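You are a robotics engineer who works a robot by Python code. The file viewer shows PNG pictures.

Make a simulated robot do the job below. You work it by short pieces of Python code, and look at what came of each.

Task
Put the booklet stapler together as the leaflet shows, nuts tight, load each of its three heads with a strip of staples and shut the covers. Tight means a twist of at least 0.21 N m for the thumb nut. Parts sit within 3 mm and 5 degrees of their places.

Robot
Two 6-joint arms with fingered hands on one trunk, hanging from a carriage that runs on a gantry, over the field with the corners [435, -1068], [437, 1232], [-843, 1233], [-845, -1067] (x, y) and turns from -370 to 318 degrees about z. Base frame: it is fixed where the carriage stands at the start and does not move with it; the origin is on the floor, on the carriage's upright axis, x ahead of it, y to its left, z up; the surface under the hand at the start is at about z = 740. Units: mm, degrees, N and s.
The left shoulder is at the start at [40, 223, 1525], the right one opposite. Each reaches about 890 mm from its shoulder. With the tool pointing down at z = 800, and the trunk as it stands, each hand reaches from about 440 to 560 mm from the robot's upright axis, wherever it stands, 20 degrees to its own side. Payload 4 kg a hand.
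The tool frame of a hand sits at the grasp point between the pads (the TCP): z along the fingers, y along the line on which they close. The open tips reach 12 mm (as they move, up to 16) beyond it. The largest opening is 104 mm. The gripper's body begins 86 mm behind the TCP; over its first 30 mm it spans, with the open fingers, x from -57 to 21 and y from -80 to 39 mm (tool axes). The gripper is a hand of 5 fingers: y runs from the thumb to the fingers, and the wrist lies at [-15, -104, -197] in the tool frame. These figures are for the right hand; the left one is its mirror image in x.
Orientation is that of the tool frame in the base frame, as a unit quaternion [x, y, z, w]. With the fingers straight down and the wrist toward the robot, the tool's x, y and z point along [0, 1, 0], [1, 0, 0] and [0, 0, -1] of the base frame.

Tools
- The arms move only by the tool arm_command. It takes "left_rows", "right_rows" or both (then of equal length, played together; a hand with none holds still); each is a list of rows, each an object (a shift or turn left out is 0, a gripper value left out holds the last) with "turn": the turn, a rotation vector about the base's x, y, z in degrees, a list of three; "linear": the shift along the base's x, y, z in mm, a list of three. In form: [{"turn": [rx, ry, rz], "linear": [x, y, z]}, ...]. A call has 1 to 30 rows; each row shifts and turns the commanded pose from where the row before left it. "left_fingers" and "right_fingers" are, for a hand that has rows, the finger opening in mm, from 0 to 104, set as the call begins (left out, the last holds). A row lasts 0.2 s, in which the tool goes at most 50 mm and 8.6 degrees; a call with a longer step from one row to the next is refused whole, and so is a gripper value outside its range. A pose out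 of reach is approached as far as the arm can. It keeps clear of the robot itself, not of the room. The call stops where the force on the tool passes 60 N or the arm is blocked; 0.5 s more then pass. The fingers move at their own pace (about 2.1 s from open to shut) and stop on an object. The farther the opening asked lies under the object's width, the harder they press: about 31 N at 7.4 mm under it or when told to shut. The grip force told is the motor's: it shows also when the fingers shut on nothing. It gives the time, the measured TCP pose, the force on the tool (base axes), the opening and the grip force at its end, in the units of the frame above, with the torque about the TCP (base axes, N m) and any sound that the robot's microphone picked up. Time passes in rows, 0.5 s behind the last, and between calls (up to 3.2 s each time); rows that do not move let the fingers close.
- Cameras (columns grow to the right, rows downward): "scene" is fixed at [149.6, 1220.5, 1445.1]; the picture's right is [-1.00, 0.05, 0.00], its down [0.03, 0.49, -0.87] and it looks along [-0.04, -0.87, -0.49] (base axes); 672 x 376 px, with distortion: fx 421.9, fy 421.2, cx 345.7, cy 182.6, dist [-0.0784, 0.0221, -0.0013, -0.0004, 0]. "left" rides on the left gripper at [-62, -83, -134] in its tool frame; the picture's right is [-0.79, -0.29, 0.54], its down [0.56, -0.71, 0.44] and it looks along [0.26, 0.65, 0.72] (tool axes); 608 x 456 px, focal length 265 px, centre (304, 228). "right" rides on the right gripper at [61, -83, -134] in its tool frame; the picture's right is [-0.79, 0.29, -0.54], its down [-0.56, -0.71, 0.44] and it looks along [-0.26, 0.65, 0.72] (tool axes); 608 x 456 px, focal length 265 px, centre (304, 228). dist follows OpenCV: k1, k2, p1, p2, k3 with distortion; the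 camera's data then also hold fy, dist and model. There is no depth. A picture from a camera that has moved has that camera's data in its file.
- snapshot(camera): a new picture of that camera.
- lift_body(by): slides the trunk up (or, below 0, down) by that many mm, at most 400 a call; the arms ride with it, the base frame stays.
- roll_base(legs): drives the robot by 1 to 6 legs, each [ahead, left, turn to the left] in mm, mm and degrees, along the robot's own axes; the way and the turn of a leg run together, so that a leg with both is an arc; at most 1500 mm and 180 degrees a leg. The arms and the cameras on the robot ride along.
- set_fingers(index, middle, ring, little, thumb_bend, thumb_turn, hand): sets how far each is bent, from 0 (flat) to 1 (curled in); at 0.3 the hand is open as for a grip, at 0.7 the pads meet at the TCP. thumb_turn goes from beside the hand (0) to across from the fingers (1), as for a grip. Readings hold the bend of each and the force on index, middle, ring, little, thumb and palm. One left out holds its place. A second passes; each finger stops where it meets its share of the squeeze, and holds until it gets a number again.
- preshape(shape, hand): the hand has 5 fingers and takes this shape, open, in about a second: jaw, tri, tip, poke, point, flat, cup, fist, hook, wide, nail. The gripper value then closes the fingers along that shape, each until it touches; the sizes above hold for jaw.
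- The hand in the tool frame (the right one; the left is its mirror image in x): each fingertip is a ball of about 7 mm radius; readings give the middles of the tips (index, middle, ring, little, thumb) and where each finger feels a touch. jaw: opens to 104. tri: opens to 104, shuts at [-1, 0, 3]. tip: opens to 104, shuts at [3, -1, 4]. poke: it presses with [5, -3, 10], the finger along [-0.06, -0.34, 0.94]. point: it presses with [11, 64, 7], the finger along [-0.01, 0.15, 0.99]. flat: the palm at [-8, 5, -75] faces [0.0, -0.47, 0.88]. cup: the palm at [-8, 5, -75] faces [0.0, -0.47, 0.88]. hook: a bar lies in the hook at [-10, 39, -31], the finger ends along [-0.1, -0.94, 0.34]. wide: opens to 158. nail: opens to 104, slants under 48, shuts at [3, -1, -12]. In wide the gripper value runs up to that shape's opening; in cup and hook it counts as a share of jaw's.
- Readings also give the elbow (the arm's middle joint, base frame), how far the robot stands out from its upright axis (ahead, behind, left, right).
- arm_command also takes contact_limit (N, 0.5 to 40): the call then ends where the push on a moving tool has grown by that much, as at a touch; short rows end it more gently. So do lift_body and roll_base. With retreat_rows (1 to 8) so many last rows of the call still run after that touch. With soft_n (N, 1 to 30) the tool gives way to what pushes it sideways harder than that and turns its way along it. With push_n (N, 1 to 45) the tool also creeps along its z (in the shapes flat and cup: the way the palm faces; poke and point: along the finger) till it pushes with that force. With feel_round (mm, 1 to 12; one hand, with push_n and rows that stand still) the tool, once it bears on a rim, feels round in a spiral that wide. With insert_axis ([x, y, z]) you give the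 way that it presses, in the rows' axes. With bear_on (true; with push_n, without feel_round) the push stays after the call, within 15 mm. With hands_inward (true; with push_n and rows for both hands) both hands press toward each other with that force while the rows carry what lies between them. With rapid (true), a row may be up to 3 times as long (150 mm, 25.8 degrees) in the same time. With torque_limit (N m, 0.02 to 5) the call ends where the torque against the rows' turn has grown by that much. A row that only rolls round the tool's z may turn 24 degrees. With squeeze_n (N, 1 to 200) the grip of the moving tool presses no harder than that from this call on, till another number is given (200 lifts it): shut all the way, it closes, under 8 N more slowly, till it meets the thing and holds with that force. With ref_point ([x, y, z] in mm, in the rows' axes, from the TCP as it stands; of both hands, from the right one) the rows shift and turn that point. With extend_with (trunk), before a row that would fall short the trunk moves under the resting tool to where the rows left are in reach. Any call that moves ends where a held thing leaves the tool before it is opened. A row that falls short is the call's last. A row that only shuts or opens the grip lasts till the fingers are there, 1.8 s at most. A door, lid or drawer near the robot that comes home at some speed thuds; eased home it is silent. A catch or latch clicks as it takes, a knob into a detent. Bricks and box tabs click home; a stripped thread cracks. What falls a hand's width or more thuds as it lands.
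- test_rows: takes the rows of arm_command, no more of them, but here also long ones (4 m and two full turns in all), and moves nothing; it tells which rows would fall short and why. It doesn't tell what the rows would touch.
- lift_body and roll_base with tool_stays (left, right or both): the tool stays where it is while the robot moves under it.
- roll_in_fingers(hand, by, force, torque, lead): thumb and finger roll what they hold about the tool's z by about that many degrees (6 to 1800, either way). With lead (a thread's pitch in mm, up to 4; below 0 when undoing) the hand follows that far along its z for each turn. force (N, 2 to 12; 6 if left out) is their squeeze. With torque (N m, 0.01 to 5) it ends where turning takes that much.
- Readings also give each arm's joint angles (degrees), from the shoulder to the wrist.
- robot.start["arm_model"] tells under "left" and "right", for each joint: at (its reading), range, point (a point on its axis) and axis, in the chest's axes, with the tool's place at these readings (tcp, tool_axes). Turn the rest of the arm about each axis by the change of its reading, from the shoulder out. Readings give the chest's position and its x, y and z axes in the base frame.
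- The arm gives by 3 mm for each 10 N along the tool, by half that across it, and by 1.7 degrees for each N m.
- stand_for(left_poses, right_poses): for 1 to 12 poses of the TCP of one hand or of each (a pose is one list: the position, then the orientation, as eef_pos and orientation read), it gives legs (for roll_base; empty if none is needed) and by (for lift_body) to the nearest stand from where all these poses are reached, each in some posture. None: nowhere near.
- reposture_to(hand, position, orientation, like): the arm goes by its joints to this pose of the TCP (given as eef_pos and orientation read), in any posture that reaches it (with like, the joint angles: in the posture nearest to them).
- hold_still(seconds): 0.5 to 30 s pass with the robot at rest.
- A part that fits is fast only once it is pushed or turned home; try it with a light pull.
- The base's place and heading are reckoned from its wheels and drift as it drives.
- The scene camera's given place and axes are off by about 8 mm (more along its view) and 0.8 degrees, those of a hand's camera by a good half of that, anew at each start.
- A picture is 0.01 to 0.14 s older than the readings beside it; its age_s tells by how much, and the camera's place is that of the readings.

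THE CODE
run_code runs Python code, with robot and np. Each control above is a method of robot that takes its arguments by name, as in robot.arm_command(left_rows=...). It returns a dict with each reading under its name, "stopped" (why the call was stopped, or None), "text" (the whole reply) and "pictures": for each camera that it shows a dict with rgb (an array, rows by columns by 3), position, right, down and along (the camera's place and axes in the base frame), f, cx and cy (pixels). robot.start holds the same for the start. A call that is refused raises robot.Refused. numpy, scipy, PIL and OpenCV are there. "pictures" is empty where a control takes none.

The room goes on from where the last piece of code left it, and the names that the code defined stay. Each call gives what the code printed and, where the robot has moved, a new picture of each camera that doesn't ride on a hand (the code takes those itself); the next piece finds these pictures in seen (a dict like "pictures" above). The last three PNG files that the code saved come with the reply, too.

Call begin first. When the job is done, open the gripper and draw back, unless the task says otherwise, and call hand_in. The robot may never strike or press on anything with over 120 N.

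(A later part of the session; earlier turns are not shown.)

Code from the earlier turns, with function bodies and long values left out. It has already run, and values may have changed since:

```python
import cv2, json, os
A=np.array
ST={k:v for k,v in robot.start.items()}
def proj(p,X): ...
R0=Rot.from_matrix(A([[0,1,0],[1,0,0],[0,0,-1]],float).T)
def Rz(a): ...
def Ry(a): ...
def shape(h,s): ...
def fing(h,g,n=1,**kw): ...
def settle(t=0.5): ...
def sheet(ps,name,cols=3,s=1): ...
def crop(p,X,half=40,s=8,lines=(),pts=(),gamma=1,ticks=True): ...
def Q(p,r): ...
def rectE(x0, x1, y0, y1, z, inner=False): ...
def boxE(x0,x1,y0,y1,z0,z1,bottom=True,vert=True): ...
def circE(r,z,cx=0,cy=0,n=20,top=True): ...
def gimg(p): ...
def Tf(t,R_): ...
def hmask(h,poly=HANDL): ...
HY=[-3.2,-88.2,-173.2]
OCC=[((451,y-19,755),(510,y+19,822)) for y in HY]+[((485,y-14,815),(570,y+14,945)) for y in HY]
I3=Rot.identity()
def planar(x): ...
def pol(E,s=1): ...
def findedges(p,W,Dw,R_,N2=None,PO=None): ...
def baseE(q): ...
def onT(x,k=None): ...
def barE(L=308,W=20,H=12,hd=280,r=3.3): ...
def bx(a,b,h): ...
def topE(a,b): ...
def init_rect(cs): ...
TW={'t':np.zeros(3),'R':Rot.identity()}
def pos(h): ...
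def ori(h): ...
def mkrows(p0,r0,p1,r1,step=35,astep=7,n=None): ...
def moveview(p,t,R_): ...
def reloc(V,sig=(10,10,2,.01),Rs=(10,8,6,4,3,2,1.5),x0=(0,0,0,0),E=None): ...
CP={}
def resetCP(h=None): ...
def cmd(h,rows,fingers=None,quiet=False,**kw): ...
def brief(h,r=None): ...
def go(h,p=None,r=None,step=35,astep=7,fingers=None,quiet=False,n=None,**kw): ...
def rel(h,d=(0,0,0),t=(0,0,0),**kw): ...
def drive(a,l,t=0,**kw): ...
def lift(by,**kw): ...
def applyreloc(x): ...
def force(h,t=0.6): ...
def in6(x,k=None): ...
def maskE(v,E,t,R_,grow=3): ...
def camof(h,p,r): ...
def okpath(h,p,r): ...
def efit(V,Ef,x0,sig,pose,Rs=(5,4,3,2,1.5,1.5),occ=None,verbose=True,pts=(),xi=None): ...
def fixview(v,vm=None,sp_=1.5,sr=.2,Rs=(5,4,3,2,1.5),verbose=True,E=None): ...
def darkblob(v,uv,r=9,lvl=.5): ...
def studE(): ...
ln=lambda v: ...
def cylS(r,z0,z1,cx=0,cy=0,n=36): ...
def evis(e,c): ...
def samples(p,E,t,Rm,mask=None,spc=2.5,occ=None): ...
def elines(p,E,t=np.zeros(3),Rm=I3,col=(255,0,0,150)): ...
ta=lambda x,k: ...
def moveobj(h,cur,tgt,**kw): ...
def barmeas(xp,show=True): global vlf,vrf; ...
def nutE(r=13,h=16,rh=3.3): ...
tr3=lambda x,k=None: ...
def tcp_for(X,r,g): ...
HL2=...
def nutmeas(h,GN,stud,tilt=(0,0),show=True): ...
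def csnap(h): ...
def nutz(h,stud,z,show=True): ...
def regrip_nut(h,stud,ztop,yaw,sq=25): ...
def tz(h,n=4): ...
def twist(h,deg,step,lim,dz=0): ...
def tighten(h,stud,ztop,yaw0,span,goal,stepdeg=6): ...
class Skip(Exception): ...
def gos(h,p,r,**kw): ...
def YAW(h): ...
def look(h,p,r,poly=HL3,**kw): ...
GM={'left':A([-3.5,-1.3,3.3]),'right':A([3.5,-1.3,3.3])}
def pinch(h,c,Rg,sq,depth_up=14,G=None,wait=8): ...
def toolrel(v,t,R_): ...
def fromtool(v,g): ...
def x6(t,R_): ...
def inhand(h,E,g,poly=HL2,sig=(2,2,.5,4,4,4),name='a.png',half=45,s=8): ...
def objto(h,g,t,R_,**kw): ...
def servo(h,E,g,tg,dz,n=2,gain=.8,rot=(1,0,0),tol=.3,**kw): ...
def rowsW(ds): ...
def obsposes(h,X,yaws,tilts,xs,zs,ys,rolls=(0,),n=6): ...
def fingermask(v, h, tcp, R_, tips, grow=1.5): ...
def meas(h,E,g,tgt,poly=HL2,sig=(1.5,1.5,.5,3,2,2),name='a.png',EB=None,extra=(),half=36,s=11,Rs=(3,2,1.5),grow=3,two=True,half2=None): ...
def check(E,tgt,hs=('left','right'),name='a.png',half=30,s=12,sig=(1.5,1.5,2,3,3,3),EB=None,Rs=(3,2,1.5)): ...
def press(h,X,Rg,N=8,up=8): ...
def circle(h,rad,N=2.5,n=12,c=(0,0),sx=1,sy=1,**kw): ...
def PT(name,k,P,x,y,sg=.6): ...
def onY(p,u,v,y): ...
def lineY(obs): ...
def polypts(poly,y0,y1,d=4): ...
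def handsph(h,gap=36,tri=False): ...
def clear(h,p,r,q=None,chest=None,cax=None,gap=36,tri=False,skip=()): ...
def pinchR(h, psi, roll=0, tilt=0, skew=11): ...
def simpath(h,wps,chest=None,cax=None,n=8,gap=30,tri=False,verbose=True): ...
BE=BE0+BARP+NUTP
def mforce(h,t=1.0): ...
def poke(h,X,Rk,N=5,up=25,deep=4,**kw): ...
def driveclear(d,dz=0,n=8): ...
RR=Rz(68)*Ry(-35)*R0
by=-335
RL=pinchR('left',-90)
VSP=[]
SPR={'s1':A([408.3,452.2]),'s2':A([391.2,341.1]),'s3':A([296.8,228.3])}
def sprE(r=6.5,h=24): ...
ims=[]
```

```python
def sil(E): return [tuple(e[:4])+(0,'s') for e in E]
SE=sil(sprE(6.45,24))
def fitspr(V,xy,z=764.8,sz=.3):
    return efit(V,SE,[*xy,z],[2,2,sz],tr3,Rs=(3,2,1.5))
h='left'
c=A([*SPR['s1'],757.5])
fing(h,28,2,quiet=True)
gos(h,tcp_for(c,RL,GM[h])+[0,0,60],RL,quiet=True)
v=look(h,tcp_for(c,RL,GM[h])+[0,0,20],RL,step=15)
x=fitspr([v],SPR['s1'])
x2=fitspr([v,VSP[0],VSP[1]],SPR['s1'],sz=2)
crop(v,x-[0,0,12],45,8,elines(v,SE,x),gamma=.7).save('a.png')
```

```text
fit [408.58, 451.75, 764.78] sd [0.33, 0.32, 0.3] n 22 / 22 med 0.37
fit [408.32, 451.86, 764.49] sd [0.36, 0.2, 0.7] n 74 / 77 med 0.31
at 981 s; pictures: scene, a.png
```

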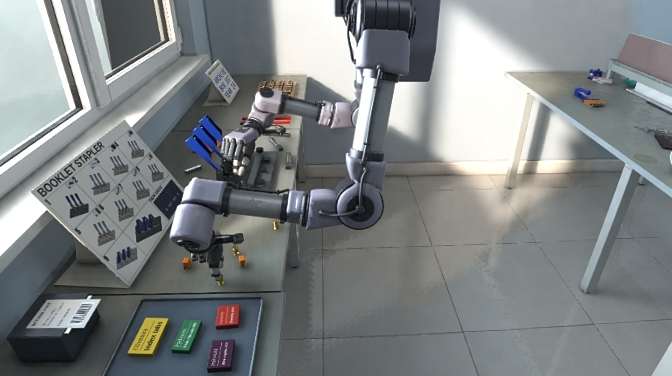

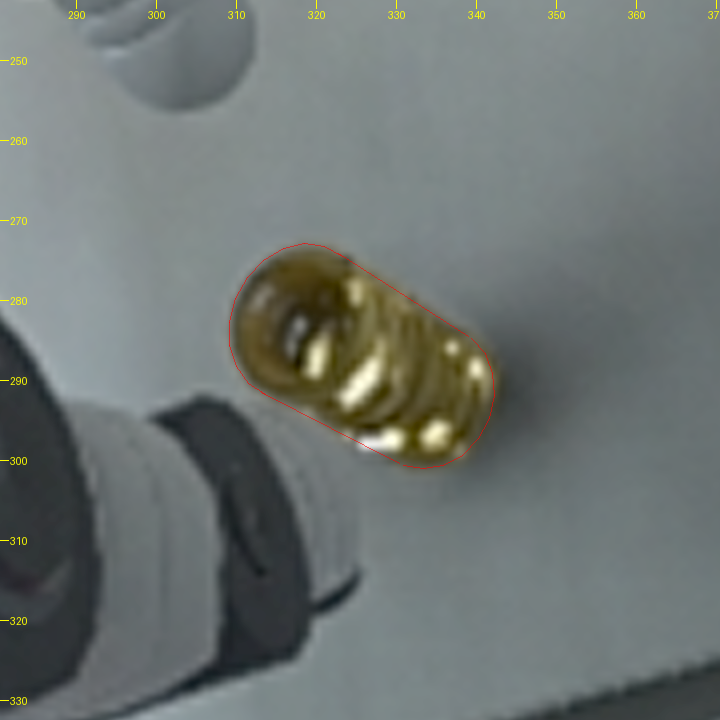

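```python
GS=A([-3.5,-0.7,3.4])
c=A([408.45,451.8,757.5])
fing(h,24,2,quiet=True)
pinch(h,c,RL,7,depth_up=14,G=GS)
print(ST['left_fingertips'],ST['left_touch'])
settle();v=csnap(h);v['mask']=hmask(h,HL2)
gs=toolrel(v,A([408.45,451.8,764.7]),I3);print(gs[0])
rel(h,(0,0,25),step=5)
gs2,v2=inhand(h,SE,gs,sig=(1.5,1.5,.3,.01,3,3))
print(np.round((v2['R']*gs2[1]).as_euler('ZYX',degrees=True),1))
```

```text
l p=[412.  449.8 761.3] ZYX=[-78.8   0.1   0. ] F=[ 0.7 -0.8  0.6] T=[-0.03, -0.01, -0.01] gap=8.6 gf=7.6 ff=[6.0, 0.1, 0.0, 0.0, 6.0, 0.0]
[[-5.3, 10.0, 3.7], [9.5, -2.3, -58.4], [26.7, -4.1, -64.7], [43.3, -7.3, -70.1], [0.5, -11.7, 3.3]] [[-5.0, 6.2, 4.4], None, None, None, [-1.5, -5.6, 3.1]]
[-3.7 -1.5 -3.6]
l p=[412.3 452.5 786.3] ZYX=[-78.8   0.1   0. ] F=[ 0.8 -0.4 -0.7] T=[0.02, 0.02, 0.04] gap=9.4 gf=6.8 ff=[6.4, 0.0, 0.0, 0.1, 6.4, 0.0]
fit [409.39, 452.5, 790.17, 0.05, -2.48, -3.34] sd [0.43, 0.44, 0.3, 0.01, 1.38, 1.59] n 23 / 26 med 0.22
in tool [-3.1 -0.7 -3.6]
[ 0.1 -2.5 -3.3]
at 990 s; pictures: scene, a.png
```

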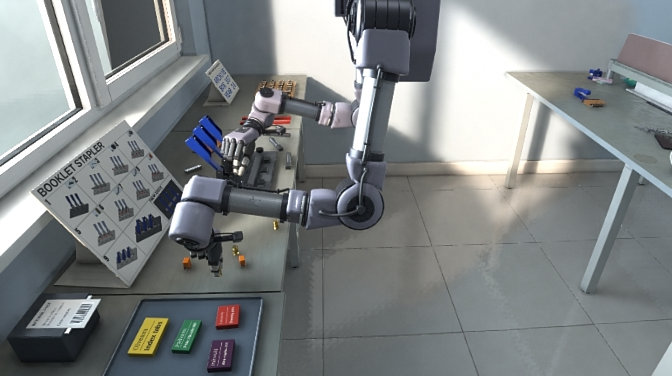

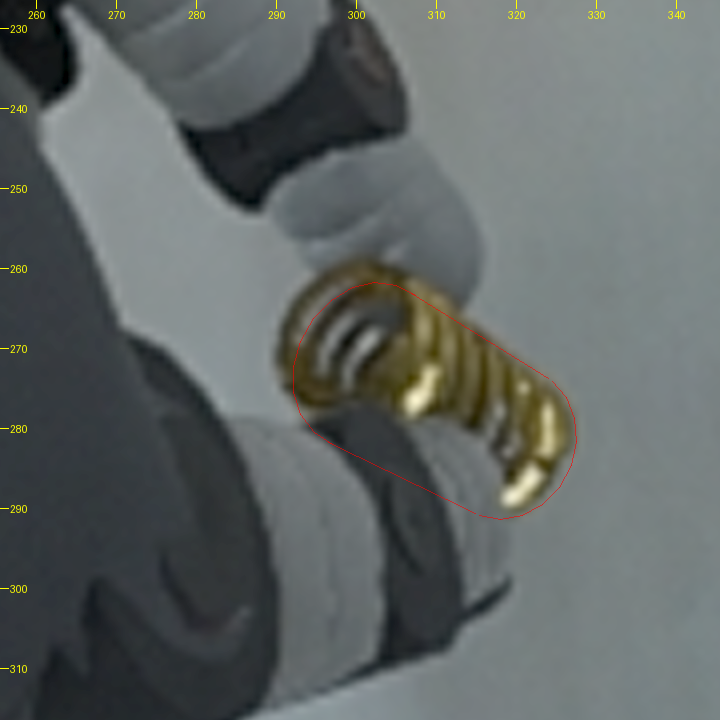

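```python
def goldview(v,X,rad=30):
    im=v['rgb'].astype(np.float32);g=(im[...,0]+im[...,1])/2-im[...,2]
    s=4;u,w=np.round(proj(v,X)).astype(int)
    out=np.zeros((456,608),np.float32)
    u0,u1,w0,w1=max(u-rad,0),min(u+rad,608),max(w-rad,0),min(w+rad,456)
    G=cv2.resize(g[w0:w1,u0:u1],None,fx=s,fy=s,interpolation=cv2.INTER_CUBIC)
    bg=np.median(G);m=(G>bg+goldview.th).astype(np.uint8)
    m=cv2.morphologyEx(m,cv2.MORPH_CLOSE,cv2.getStructuringElement(cv2.MORPH_ELLIPSE,(17,17)))
    n,lab,st,_=cv2.connectedComponentsWithStats(m);k=1+np.argmax(st[1:,4])
    cs,_=cv2.findContours((lab==k).astype(np.uint8),cv2.RETR_EXTERNAL,cv2.CHAIN_APPROX_NONE)
    m=np.zeros_like(m);cv2.fillConvexPoly(m,cv2.convexHull(cs[0]),1)
    out[w0:w1,u0:u1]=cv2.resize(m.astype(np.float32),(u1-u0,w1-w0),interpolation=cv2.INTER_AREA)
    q=dict(v);q['rgb']=np.repeat((cv2.GaussianBlur(out,(0,0),.6)*200+20).astype(np.uint8)[...,None],3,2)
    for k_ in list(q):
        if k_.startswith('_'): del q[k_]
    return q
goldview.th=24
t,R_=fromtool(v2,gs)
vg=goldview(v2,t-[0,0,12])
x=efit([vg],SE,x6(t,R_),(1.5,1.5,.3,.01,3,3),in6,Rs=(4,3,2,1.5));gs2=toolrel(v2,*in6(x));print(gs2[0])
sheet([crop(w,t-[0,0,12],35,10,elines(w,SE,*in6(x)),gamma=.7) for w in (v2,vg)],'a.png',2)
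```

```text
fit [409.35, 450.89, 790.23, 0.05, -2.84, -0.99] sd [0.64, 0.51, 0.3, 0.01, 1.87, 1.61] n 18 / 29 med 0.25
[-3.4  0.9 -3.6]
at 990 s; pictures: a.png
```

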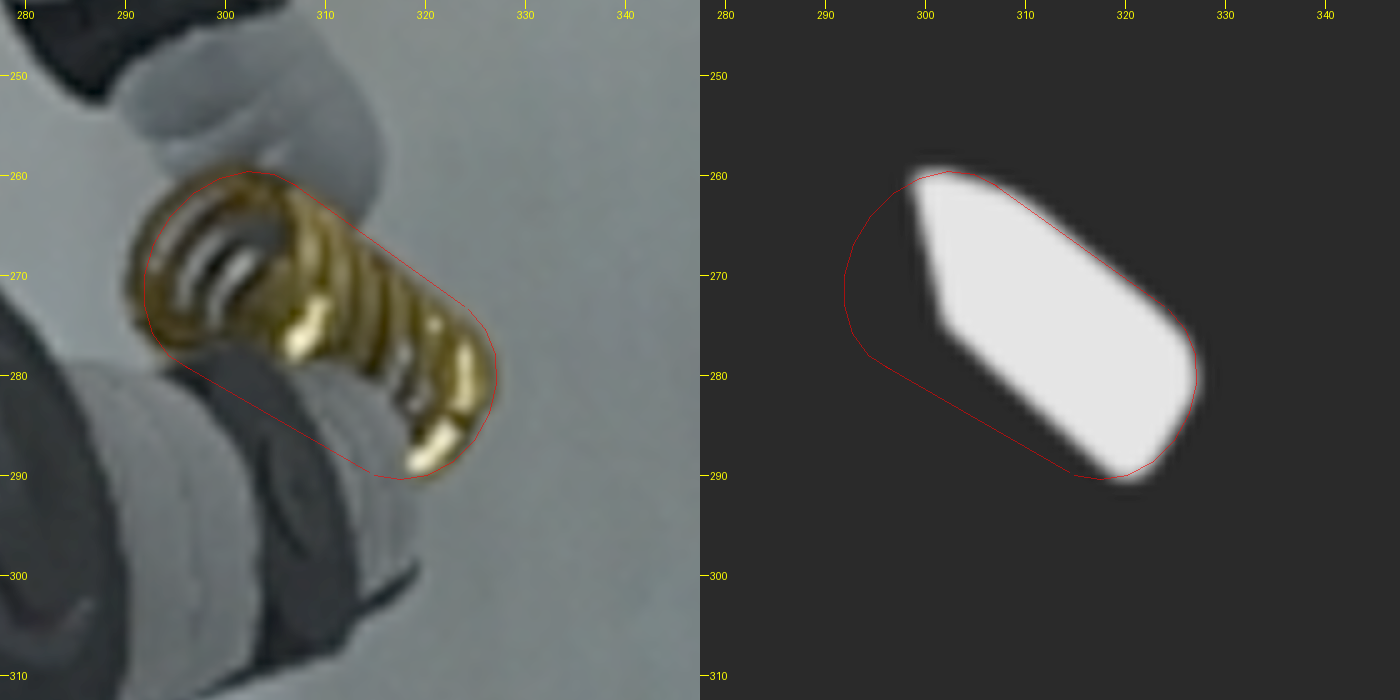

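```python
SE=[tuple(e[:4])+(2,'s') for e in sprE(6.45,24)]
t,R_=fromtool(v2,gs)
x=efit([v2],SE,x6(t,R_),(1.5,1.5,.3,.01,6,6),in6,Rs=(4,3,2,1.5));gs2=toolrel(v2,*in6(x));print(gs2[0])
x_=efit([v],SE,x6(*fromtool(v,gs)),(1.5,1.5,.3,.01,6,6),in6,Rs=(4,3,2,1.5));print(toolrel(v,*in6(x_))[0])
sheet([crop(w,x[:3]-[0,0,12],35,10,elines(w,SE,*in6(x)),gamma=.7) for w,x in ((v2,x),(v,x_))],'a.png',2)
```

```text
fit [409.89, 450.41, 790.27, 0.05, -2.81, 0.96] sd [0.52, 0.6, 0.3, 0.01, 1.7, 2.11] n 23 / 27 med 0.28
[-3.   1.4 -3.7]
fit [410.15, 449.29, 764.81, -0.0, -1.51, 0.23] sd [0.5, 0.55, 0.3, 0.01, 1.67, 1.95] n 24 / 27 med 0.32
[-2.5  1.3 -3.7]
at 990 s; pictures: a.png
```

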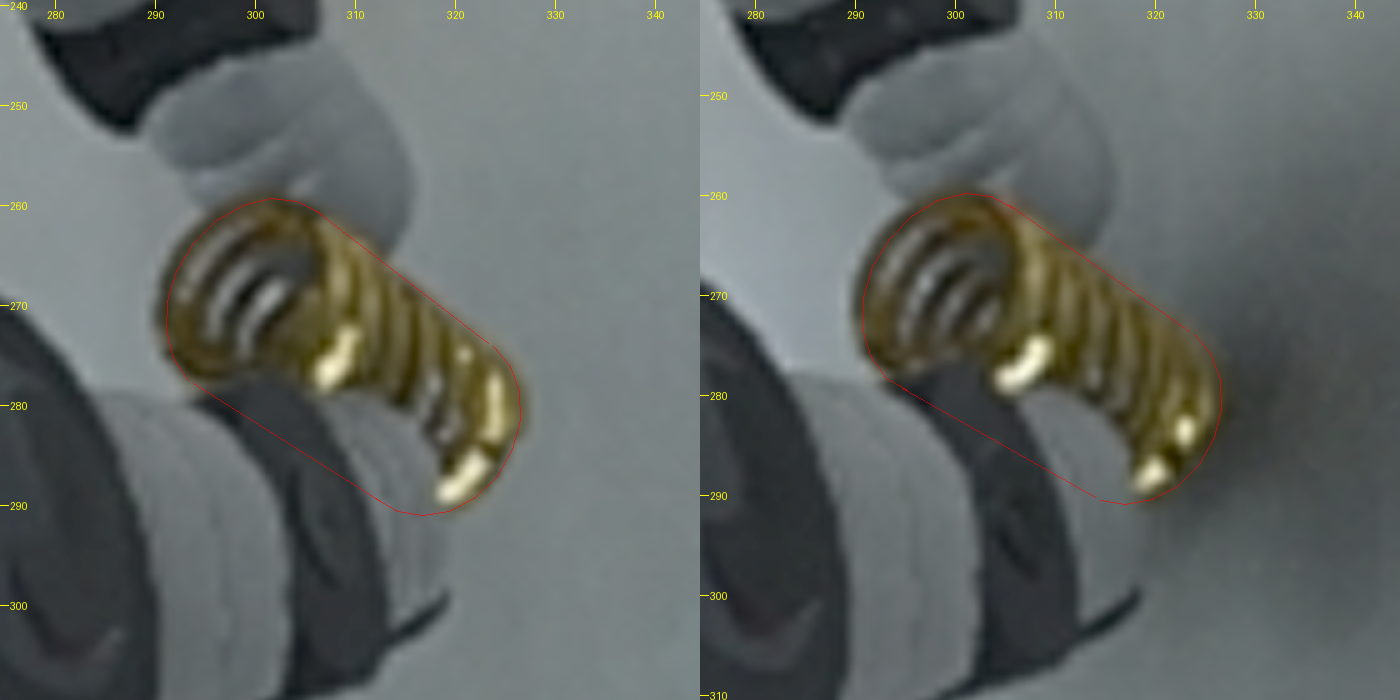

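```python
gs=(A([-3.1,0.4,-4.5]),gs[1])
by=ST['chest position'][1]
gos(h,(405,by+170,850),RL,quiet=True)
assert driveclear((0,-335-by))>25
drive(0,-335-by)
gos('right',(440,-375,820),RR,quiet=True)
settle();V=[csnap('left'),csnap('right')]
x=reloc(V)
tgs=(A([426.15,HY[2],778.5]),I3)
sheet([crop(w,(304,228),228,2,elines(w,BE,*planar(x),col=(0,255,255,120)),gamma=.7) for w in V],'a.png',2)
```

```text
{'left': {'covers': 55, 'forks': 63, 'leaf': 188, 'wall': 351, 'nuts': 56, 'plate': 71, 'table': 109}, 'right': {'covers': 74, 'forks': 73, 'leaf': 207, 'wall': 362, 'nuts': 71, 'plate': 86, 'table': 121}}
base [-1.9, -331.2, -0.5] [-3.4, -331.6, 1325.7] None L [ 404.  -166.7  848.3] R [ 407.  -392.2  872. ]
  !! off target by 4.2 0.2
fit [2.17, 1.67, -0.07, -0.0] sd [0.09, 0.09, 0.07, 0.01] n 531 / 582 med 0.54
at 996 s; pictures: scene, a.png
```

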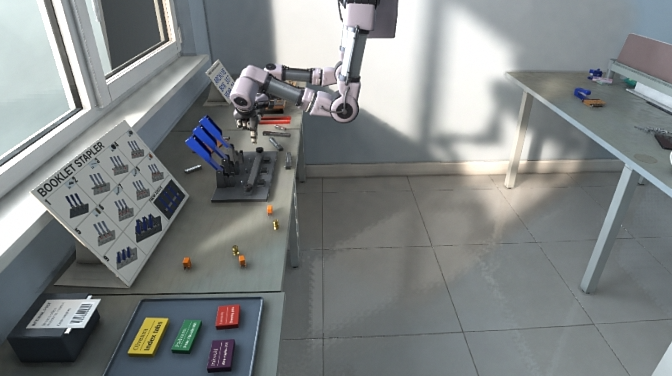

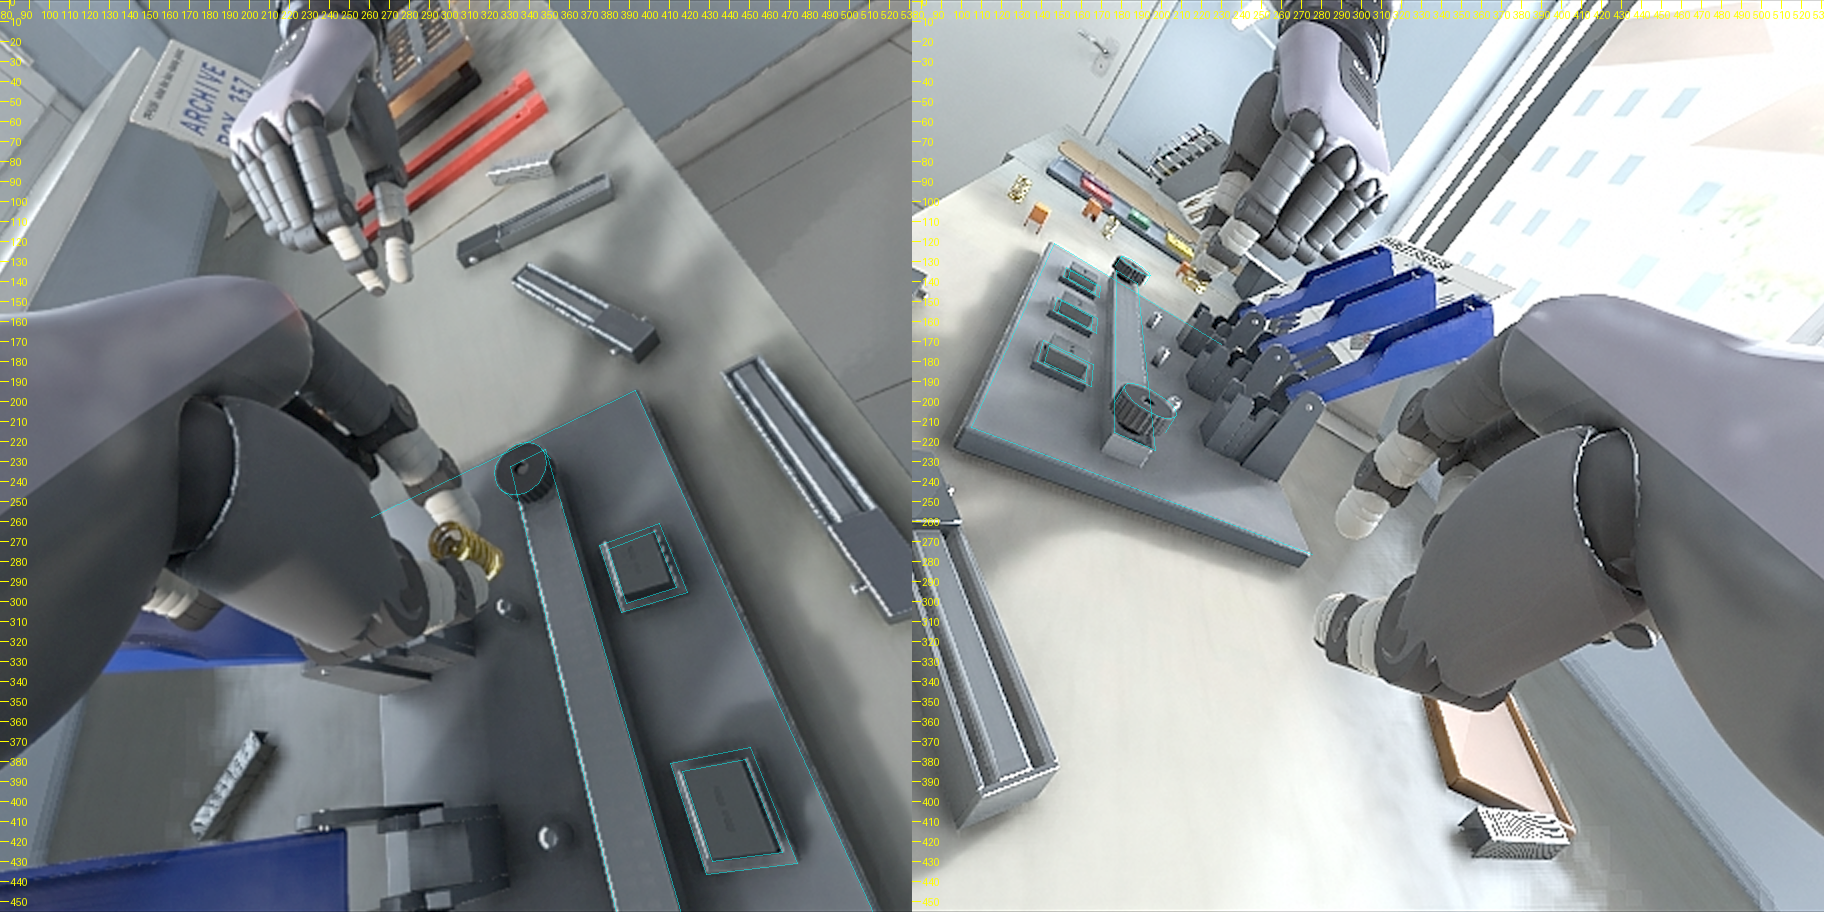

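```python
applyreloc(x)
gos('right',(462,-372,818),RR,quiet=True)
Rt=RL
def hover(h,g,tg,dz,Rt,**kw): return gos(h,tg[0]+[0,0,dz]-Rt.apply(g[0]),Rt,**kw)
hover(h,gs,tgs,24,RL,step=12)
PINE=[circE(3.65,771,426.15,y)+cylS(3.65,754.5,771,426.15,y) for y in HY]
cur,g2,vf=meas(h,SE,gs,tgs,sig=(1.5,1.5,1.5,.01,3,3),extra=PINE,half=40,s=10)
```

```text
TW [0.9 1.4 0.6] -0.18
l p=[ 430.2 -169.9  799.2] ZYX=[-79.    0.1  -0.1] F=[0.  0.2 0. ] T=[0.03, -0.02, -0.04] gap=11.7 gf=7.2 ff=[6.1, 0.1, 0.0, 0.0, 6.1, 0.0]
  tool [-3.1 -0.1 -6.3]  err [1.9, 3.12, 25.99] [-0.3  0.5 -0.2] n 38 med 0.43 fix [-0.7  0.4  1.2] [-0.4  0.1 -0.5]
at 998 s; pictures: scene, a.png
```

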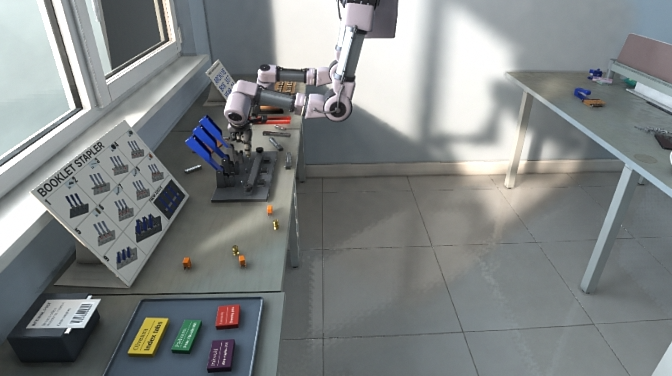

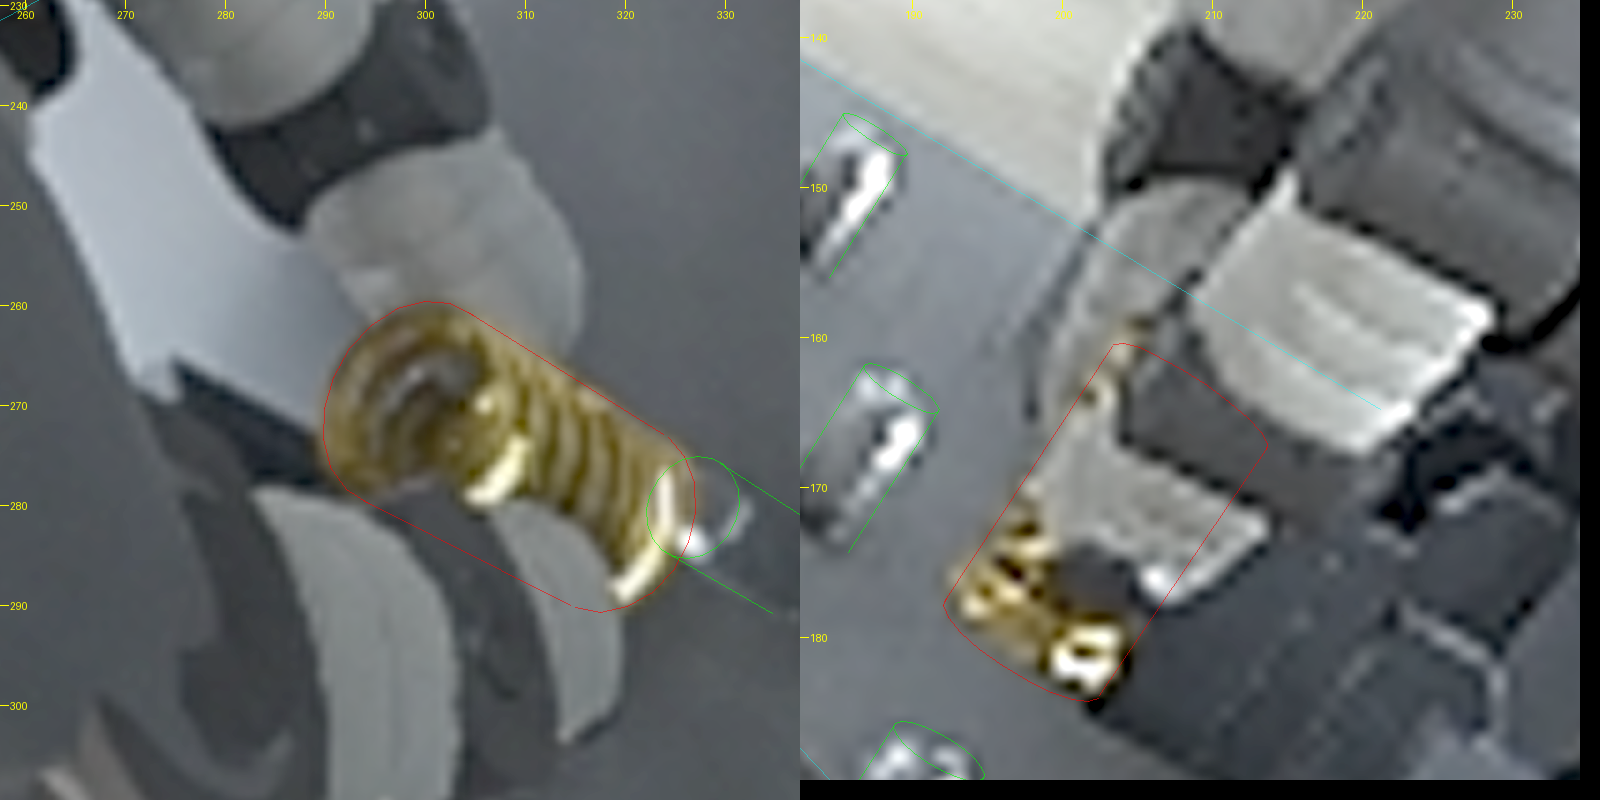

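```python
gs=g2
kw=dict(sig=(1,1,1,.01,2,2),extra=PINE,half=40,s=10)
cur,g2,vf=servo(h,SE,gs,tgs,20,n=4,gain=.7,rot=(0,0,0),tol=.7,**kw)
cur,g2,vf=meas(h,SE,gs,tgs,**kw)
e=cur[0]-tgs[0]
if np.abs(e[:2]).max()<1.0:
    f0=mforce(h,.5)
    r=rel(h,(-e[0]*.5,-e[1]*.5,-e[2]-.5),step=1.5,contact_limit=3)
    print(mforce(h,.5)-f0)
    cur,g2,vf=meas(h,SE,gs,tgs,**kw)
```

```text
tool [-3.4 -0.3 -6.5]  err [1.51, 3.35, 26.5] [-0.3 -0.1 -0.4] n 39 med 0.29 fix [-0.7  0.2  1. ] [-0.4 -0.  -0.4]
  tool [-3.5 -0.5 -6.8]  err [0.26, 1.33, 20.39] [-0.3  0.6  0.1] n 39 med 0.26 fix [-0.4  0.3  1. ] [-0.5  0.  -0.2]
  tool [-3.4 -0.3 -6.4]  err [0.44, 0.77, 19.52] [-0.3  0.6  0.2] n 39 med 0.32 fix [-0.6  1.   0.7] [-0.5  0.1 -0.2]
  tool [-3.3 -0.1 -6.1]  err [0.47, -0.23, 19.37] [-0.3  0.6 -0.1] n 37 med 0.28 fix [-1.4  0.5  1.4] [-0.5 -0.2 -0.1]
  tool [-3.4 -0.1 -6.2]  err [0.38, -0.32, 19.44] [-0.3  0.4 -0. ] n 37 med 0.28 fix [-1.4  0.5  1.5] [-0.5 -0.2 -0.1]
l p=[ 427.6 -172.7  774.7] ZYX=[-79.    0.1   0.1] F=[-0.3  0.3  0.2] T=[0.0, -0.02, -0.02] gap=10.4 gf=6.6 ff=[6.1, 0.0, 0.0, 0.0, 5.9, 0.0]
[ 0.1  0.  -0.1]
  tool [-3.9 -0.5 -6.5]  err [-1.02, 0.31, 1.86] [-0.3  0.7  1. ] n 29 med 0.24 fix [-1.1  0.3  0. ] [-0.4 -0.2 -0.1]
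at 1008 s; pictures: scene, a.png
```

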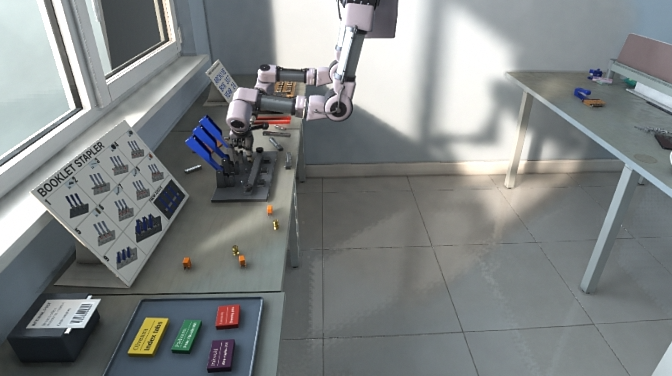

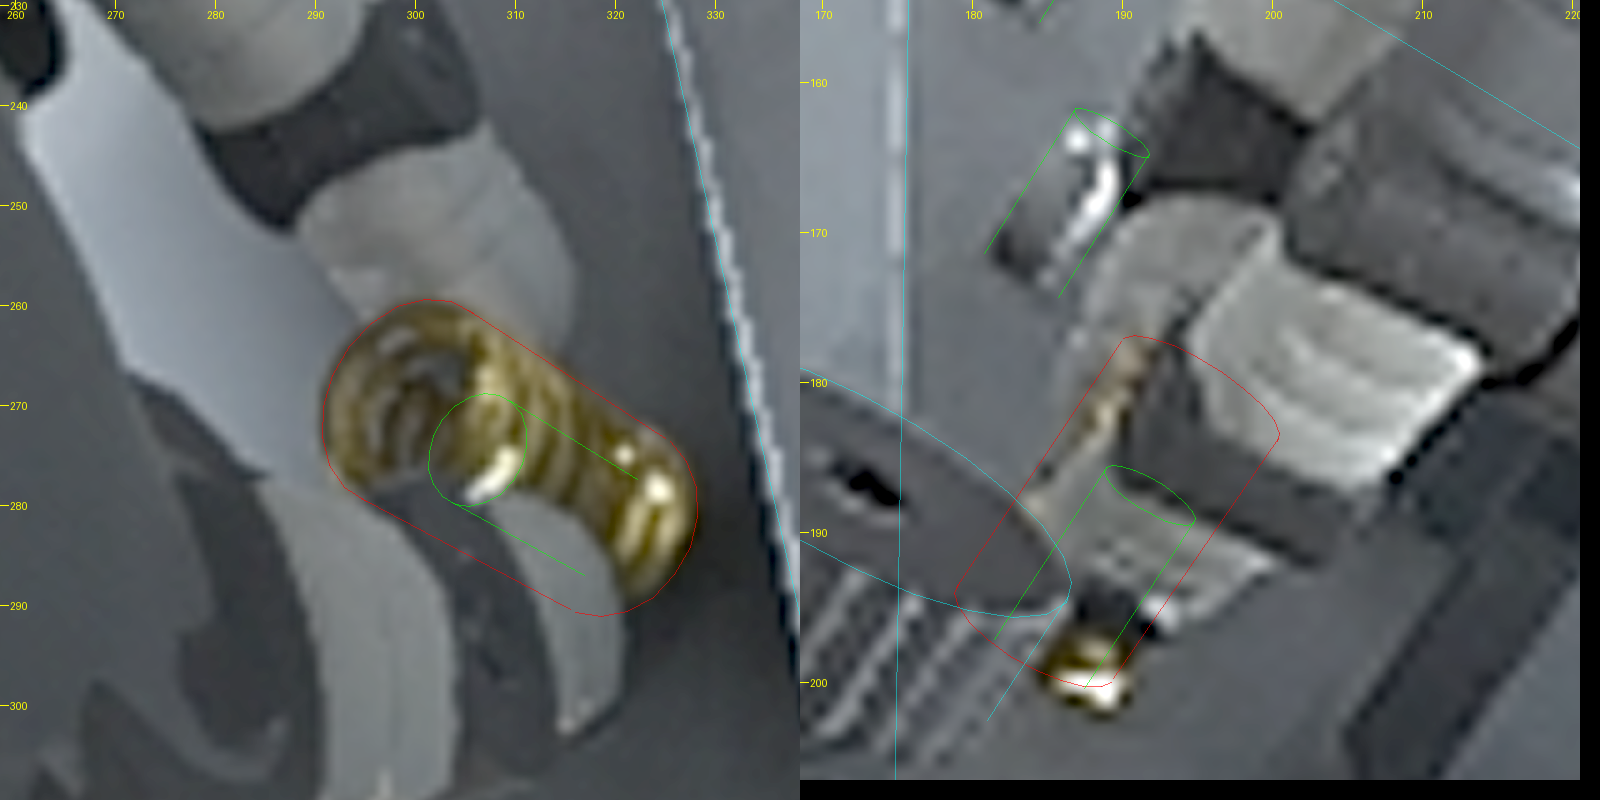

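```python
r=rel(h,(0.4,0,-3.5),step=.8,contact_limit=2.5)
fing(h,26,6,quiet=True)
rel(h,(0,0,22),step=5,quiet=True)
t,R_=check(SE,tgs,sig=(1.5,1.5,2,.01,3,3))
```

```text
l p=[ 428.3 -173.1  772. ] ZYX=[-79.    0.1   0. ] F=[0.5 0.3 2. ] T=[-0.02, 0.0, 0.03] gap=10.5 gf=7.2 ff=[6.2, 0.0, 0.0, 0.1, 6.2, 0.1] STOP:stopped in row 4 (left hand): the force on the tool changed by as much as was asked; the commanded pose now lies on the row's line, as far along as th
check err [0.39, 0.17, 0.01] [-0.   0.7 -1.2] n 39 med 0.26
at 1013 s; pictures: scene, a.png
```

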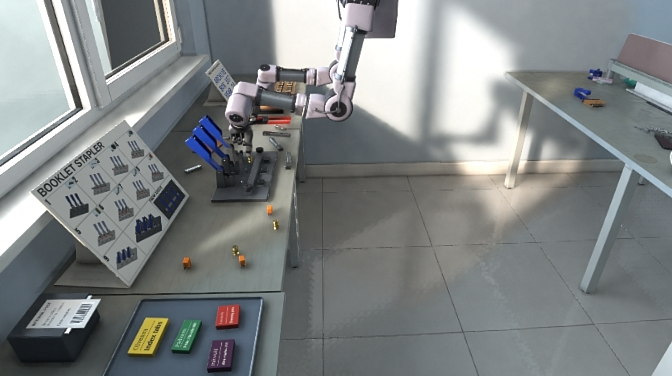

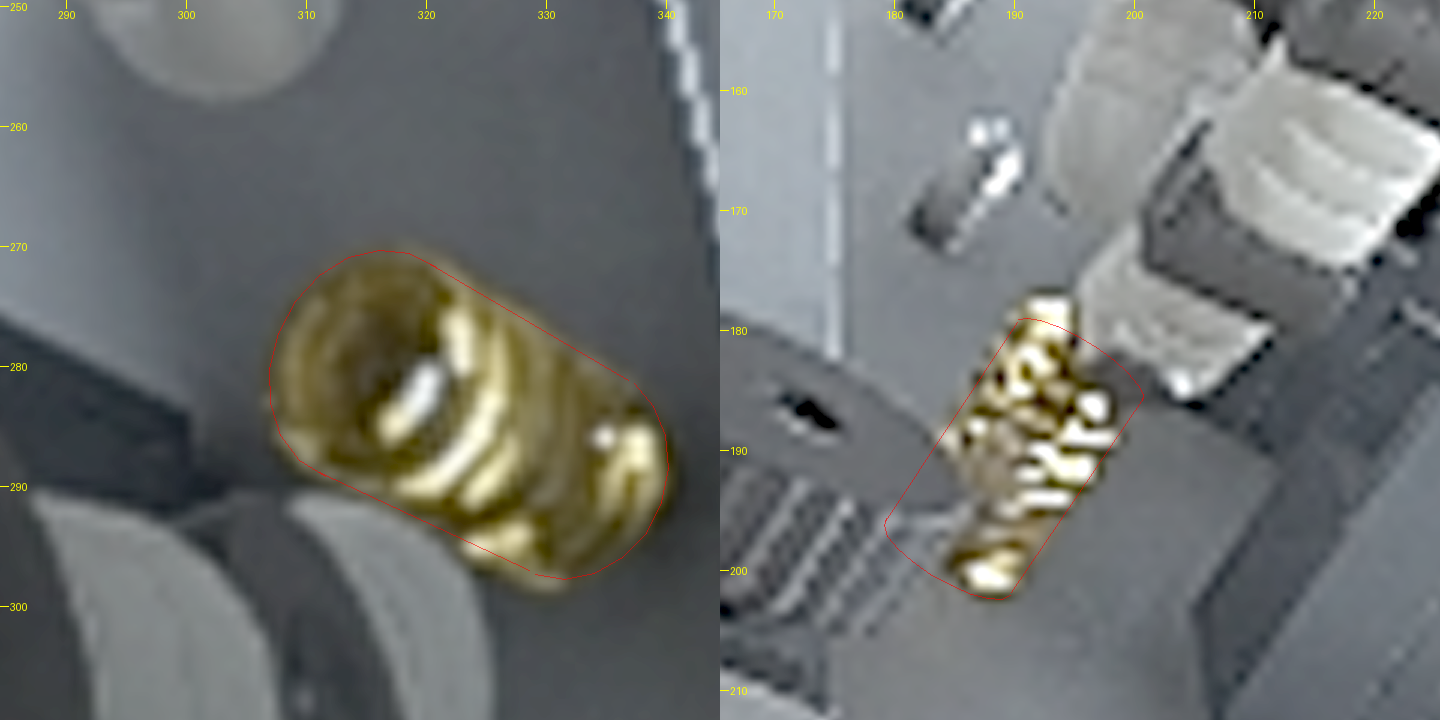

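```python
def chest(): return TW['R'].inv().apply(A(ST['chest position'])-TW['t'])
def travel(yb,xb=0,lz=850,ly=170,lx=405):
    b=chest()
    p=CP['left'][0]
    if p[2]<lz-2: gos('left',(p[0],p[1],lz),CP['left'][1],step=15,quiet=True)
    gos('left',(b[0]+lx,b[1]+ly,lz),CP['left'][1],quiet=True)
    gos('right',(b[0]+410,b[1]-55,875),RR,quiet=True)
    assert driveclear((xb-b[0],yb-b[1]))>20
    drive(xb-b[0],yb-b[1])
def pickspr(k):
    fing(h,24,2,quiet=True)
    c=A([*SPR[k],757.5])
    gos(h,tcp_for(c,RL,GS)+[0,0,60],RL,quiet=True)
    v=look(h,tcp_for(c,RL,GS)+[0,0,20],RL,step=15)
    x=efit([v],SE,[*SPR[k],765.8],[3,3,.2],tr3,Rs=(6,4,3,2,1.5))
    assert efit.n>15 and efit.med<.6
    crop(v,x-[0,0,12],45,8,elines(v,SE,x),gamma=.7).save('b.png')
    c=A([x[0],x[1],758.5])
    pinch(h,c,RL,7,depth_up=16,G=GS)
    rel(h,(0,0,25),step=5,quiet=True)
    g,v2=inhand(h,SE,(A([-3.3,-0.3,-5.]),RL.inv()),sig=(.7,.7,2,.01,3,3))
    print(np.round((v2['R']*g[1]).as_euler('ZYX',degrees=True),1))
    return g
travel(160)
gs=pickspr('s2')
```

```text
{'left': {'covers': 56, 'forks': 64, 'leaf': 190, 'wall': 351, 'nuts': 56, 'plate': 71, 'table': 110}, 'right': {'covers': 75, 'forks': 74, 'leaf': 208, 'wall': 360, 'nuts': 73, 'plate': 89, 'table': 123}}
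base [4.3, 155.5, -0.6] [2.6, 154.9, 1325.2] None L [407.1 324.  849.5] R [412.6  99.1 875.9]
fit [387.62, 341.66, 765.78] sd [0.27, 0.3, 0.2] n 28 / 30 med 0.34
l p=[389.4 342.  761.2] ZYX=[-79.   0.   0.] F=[ 1.  -0.9  0.2] T=[-0.02, 0.03, 0.03] gap=9.1 gf=7.5 ff=[5.5, 0.0, 0.0, 0.0, 5.5, 0.0]
fit [388.51, 343.92, 790.78, -0.06, -2.6, 1.52] sd [0.49, 0.51, 0.83, 0.01, 1.31, 1.71] n 22 / 24 med 0.22
in tool [-2.5 -0.8 -4.4]
[-0.1 -2.6  1.5]
at 1030 s; pictures: scene, b.png, a.png
```

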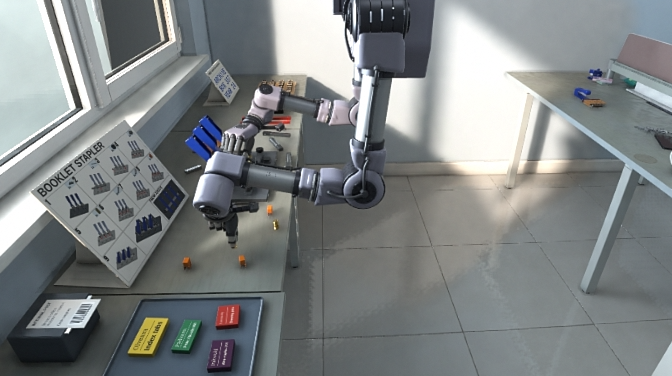

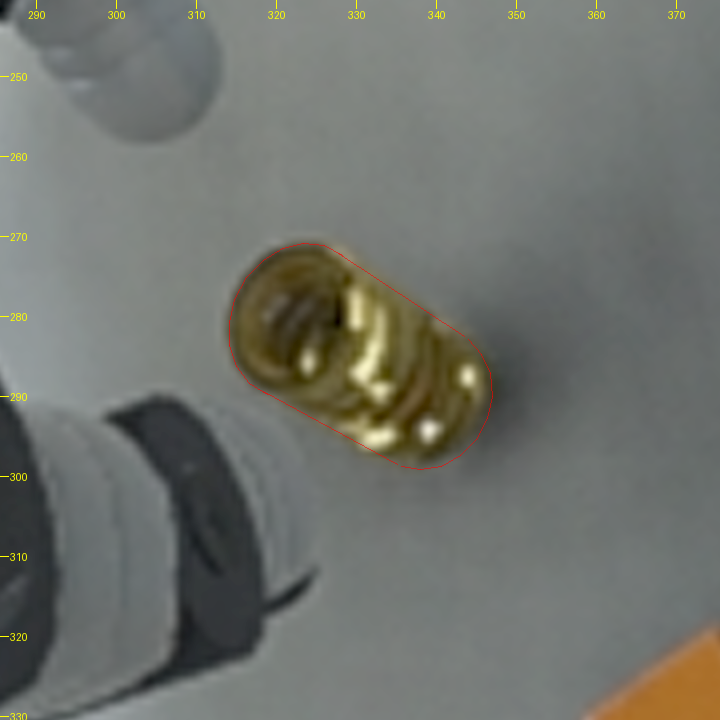

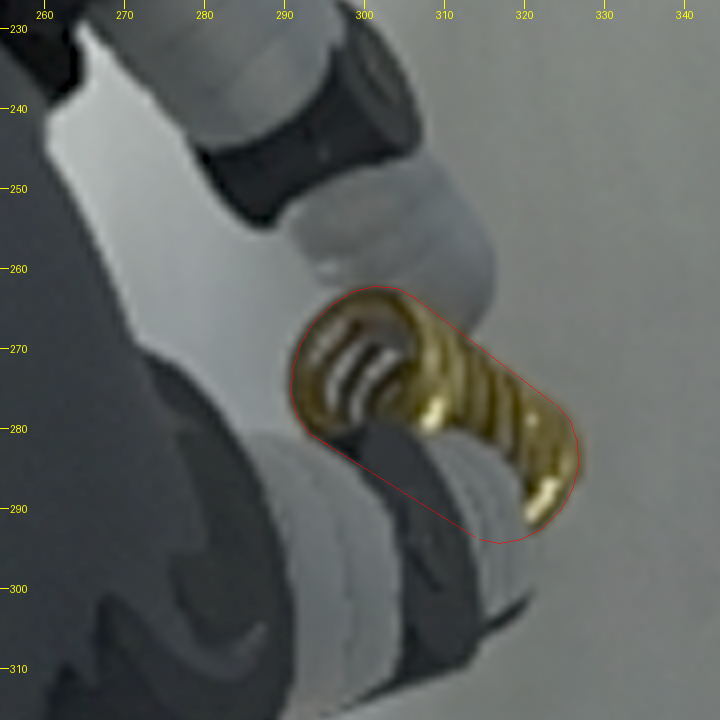

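```python
def arrive(yb,obs=(455,-37,820)):
    travel(yb)
    settle();V=[csnap('left'),csnap('right')]
    x=reloc(V);applyreloc(x)
    b=chest();p=A([obs[0],b[1]+obs[1],obs[2]])
    w=simpath('right',[(p,RR)],gap=20)
    assert w[:,5].min()>12
    gos('right',p,RR,quiet=True)
arrive(-262)
tgs=(A([426.15,HY[1],778.7]),I3)
hover(h,gs,tgs,40,RL,step=15,quiet=True);hover(h,gs,tgs,24,RL,step=8,quiet=True)
kw=dict(sig=(1,1,1.2,.01,2,2),extra=PINE,half=40,s=10)
cur,g2,vf=servo(h,SE,gs,tgs,20,n=4,gain=.7,rot=(0,0,0),tol=.7,**kw)
cur,g2,vf=meas(h,SE,gs,tgs,**kw)
```

```text
{'left': {'covers': 54, 'forks': 63, 'leaf': 187, 'wall': 350, 'nuts': 56, 'plate': 71, 'table': 110}, 'right': {'covers': 73, 'forks': 72, 'leaf': 206, 'wall': 359, 'nuts': 72, 'plate': 88, 'table': 122}}
base [-0.2, -266.1, -0.6] [-2.2, -265.8, 1325.5] None L [401.6 -98.7 849.5] R [ 407.1 -324.6  875.1]
fit [-1.79, -0.93, 0.13, -0.0] sd [0.06, 0.1, 0.04, 0.01] n 631 / 687 med 0.28
TW [-1.1 -0.4  0.6] -0.05
[ 455.  -302.5  820. ] [  2.2  -3.6   0.   92.7  65.5 -71.5 -78.2] e 0 margin 19 q2 -4 q6 71 jump 3 clear 66.0
  tool [-2.2 -0.9 -4.4]  err [0.26, -0.38, 23.45] [-0.2 -1.8  0.9] n 35 med 0.27 fix [ 1.3  0.8 -0.2] [ 0.3 -0.6 -0.5]
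  tool [-2.4 -1.2 -4.8]  err [-0.13, 0.12, 20.13] [-0.3 -1.6  1.2] n 37 med 0.3 fix [0.8 0.4 0.4] [ 0.3 -0.6 -0.5]
  tool [-2.4 -1.2 -4.8]  err [-0.12, 0.24, 20.16] [-0.3 -1.7  1.3] n 36 med 0.35 fix [0.8 0.2 0.5] [ 0.3 -0.5 -0.5]
at 1041 s; pictures: scene, a.png
```

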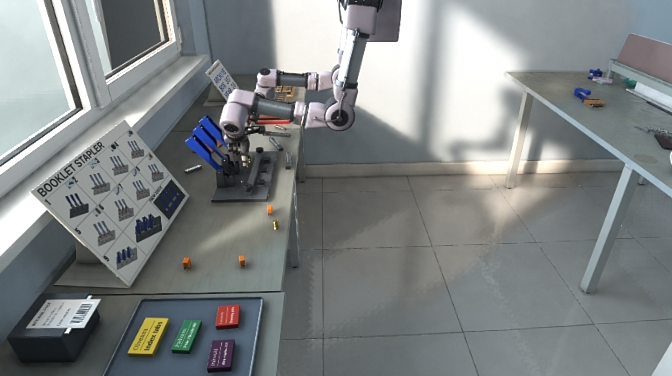

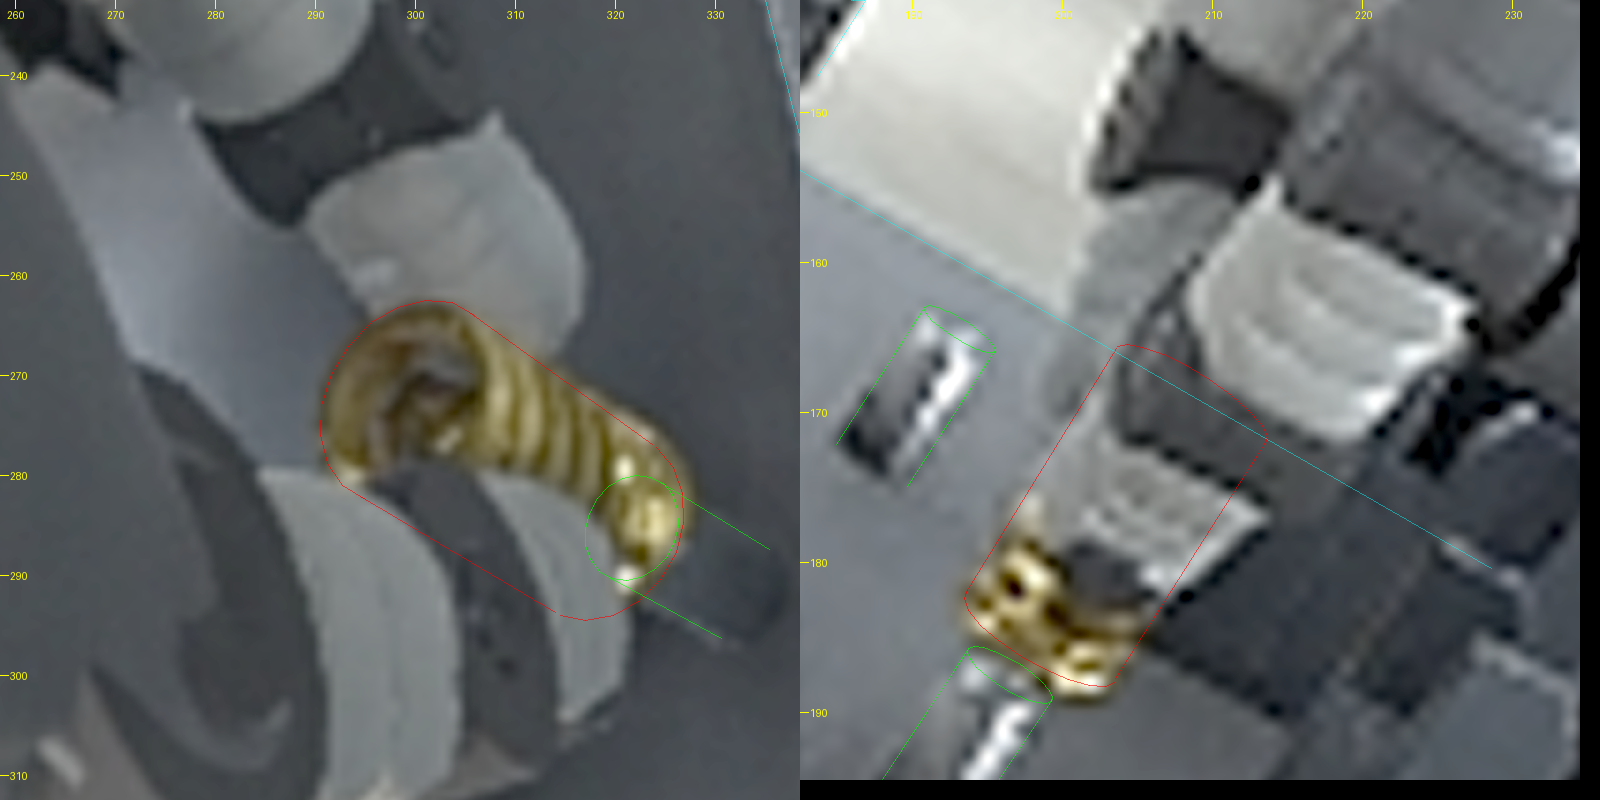

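```python
def dropspr(cur,tgs,gs):
    bot=cur[0]+cur[1].apply([0,0,-18]);e=bot-tgs[0]
    r=rel(h,(-e[0]*.7,-e[1]*.7,0),quiet=True) if np.abs(e[:2]).max()>.9 else None
    d=(0,0) if r else (-e[0]*.7,-e[1]*.7)
    r=rel(h,(*d,tgs[0][2]-cur[0][2]-2),step=1.2,contact_limit=2.5)
    cur,g2,vf=meas(h,SE,gs,tgs,**kw)
    assert cur[0][2]-tgs[0][2]<2.5
    fing(h,26,6,quiet=True)
    rel(h,(0,0,22),step=5,quiet=True)
    t,R_=check(SE,tgs,sig=(1.5,1.5,2,.01,3,3))
dropspr(cur,tgs,g2)
```

```text
l p=[428.7 -87.8 776. ] ZYX=[-79.2   0.    0. ] F=[-0.4  0.4  2.4] T=[0.0, 0.01, 0.02] gap=9.2 gf=7.0 ff=[6.3, 0.0, 0.0, 0.1, 6.3, 0.0] STOP:stopped in row 18 (left hand): the force on the tool changed by as much as was asked; the commanded pose now lies on the row's line, as far along as t
  tool [-2.  -0.7 -4.7]  err [0.62, -0.29, 0.82] [-0.3 -0.8  1. ] n 35 med 0.28 fix [0.8 1.2 0.1] [ 0.3 -0.6 -0.5]
check err [1.37, -0.12, 0.12] [-0.  -0.3 -0.6] n 37 med 0.43
at 1050 s; pictures: scene, a.png
```

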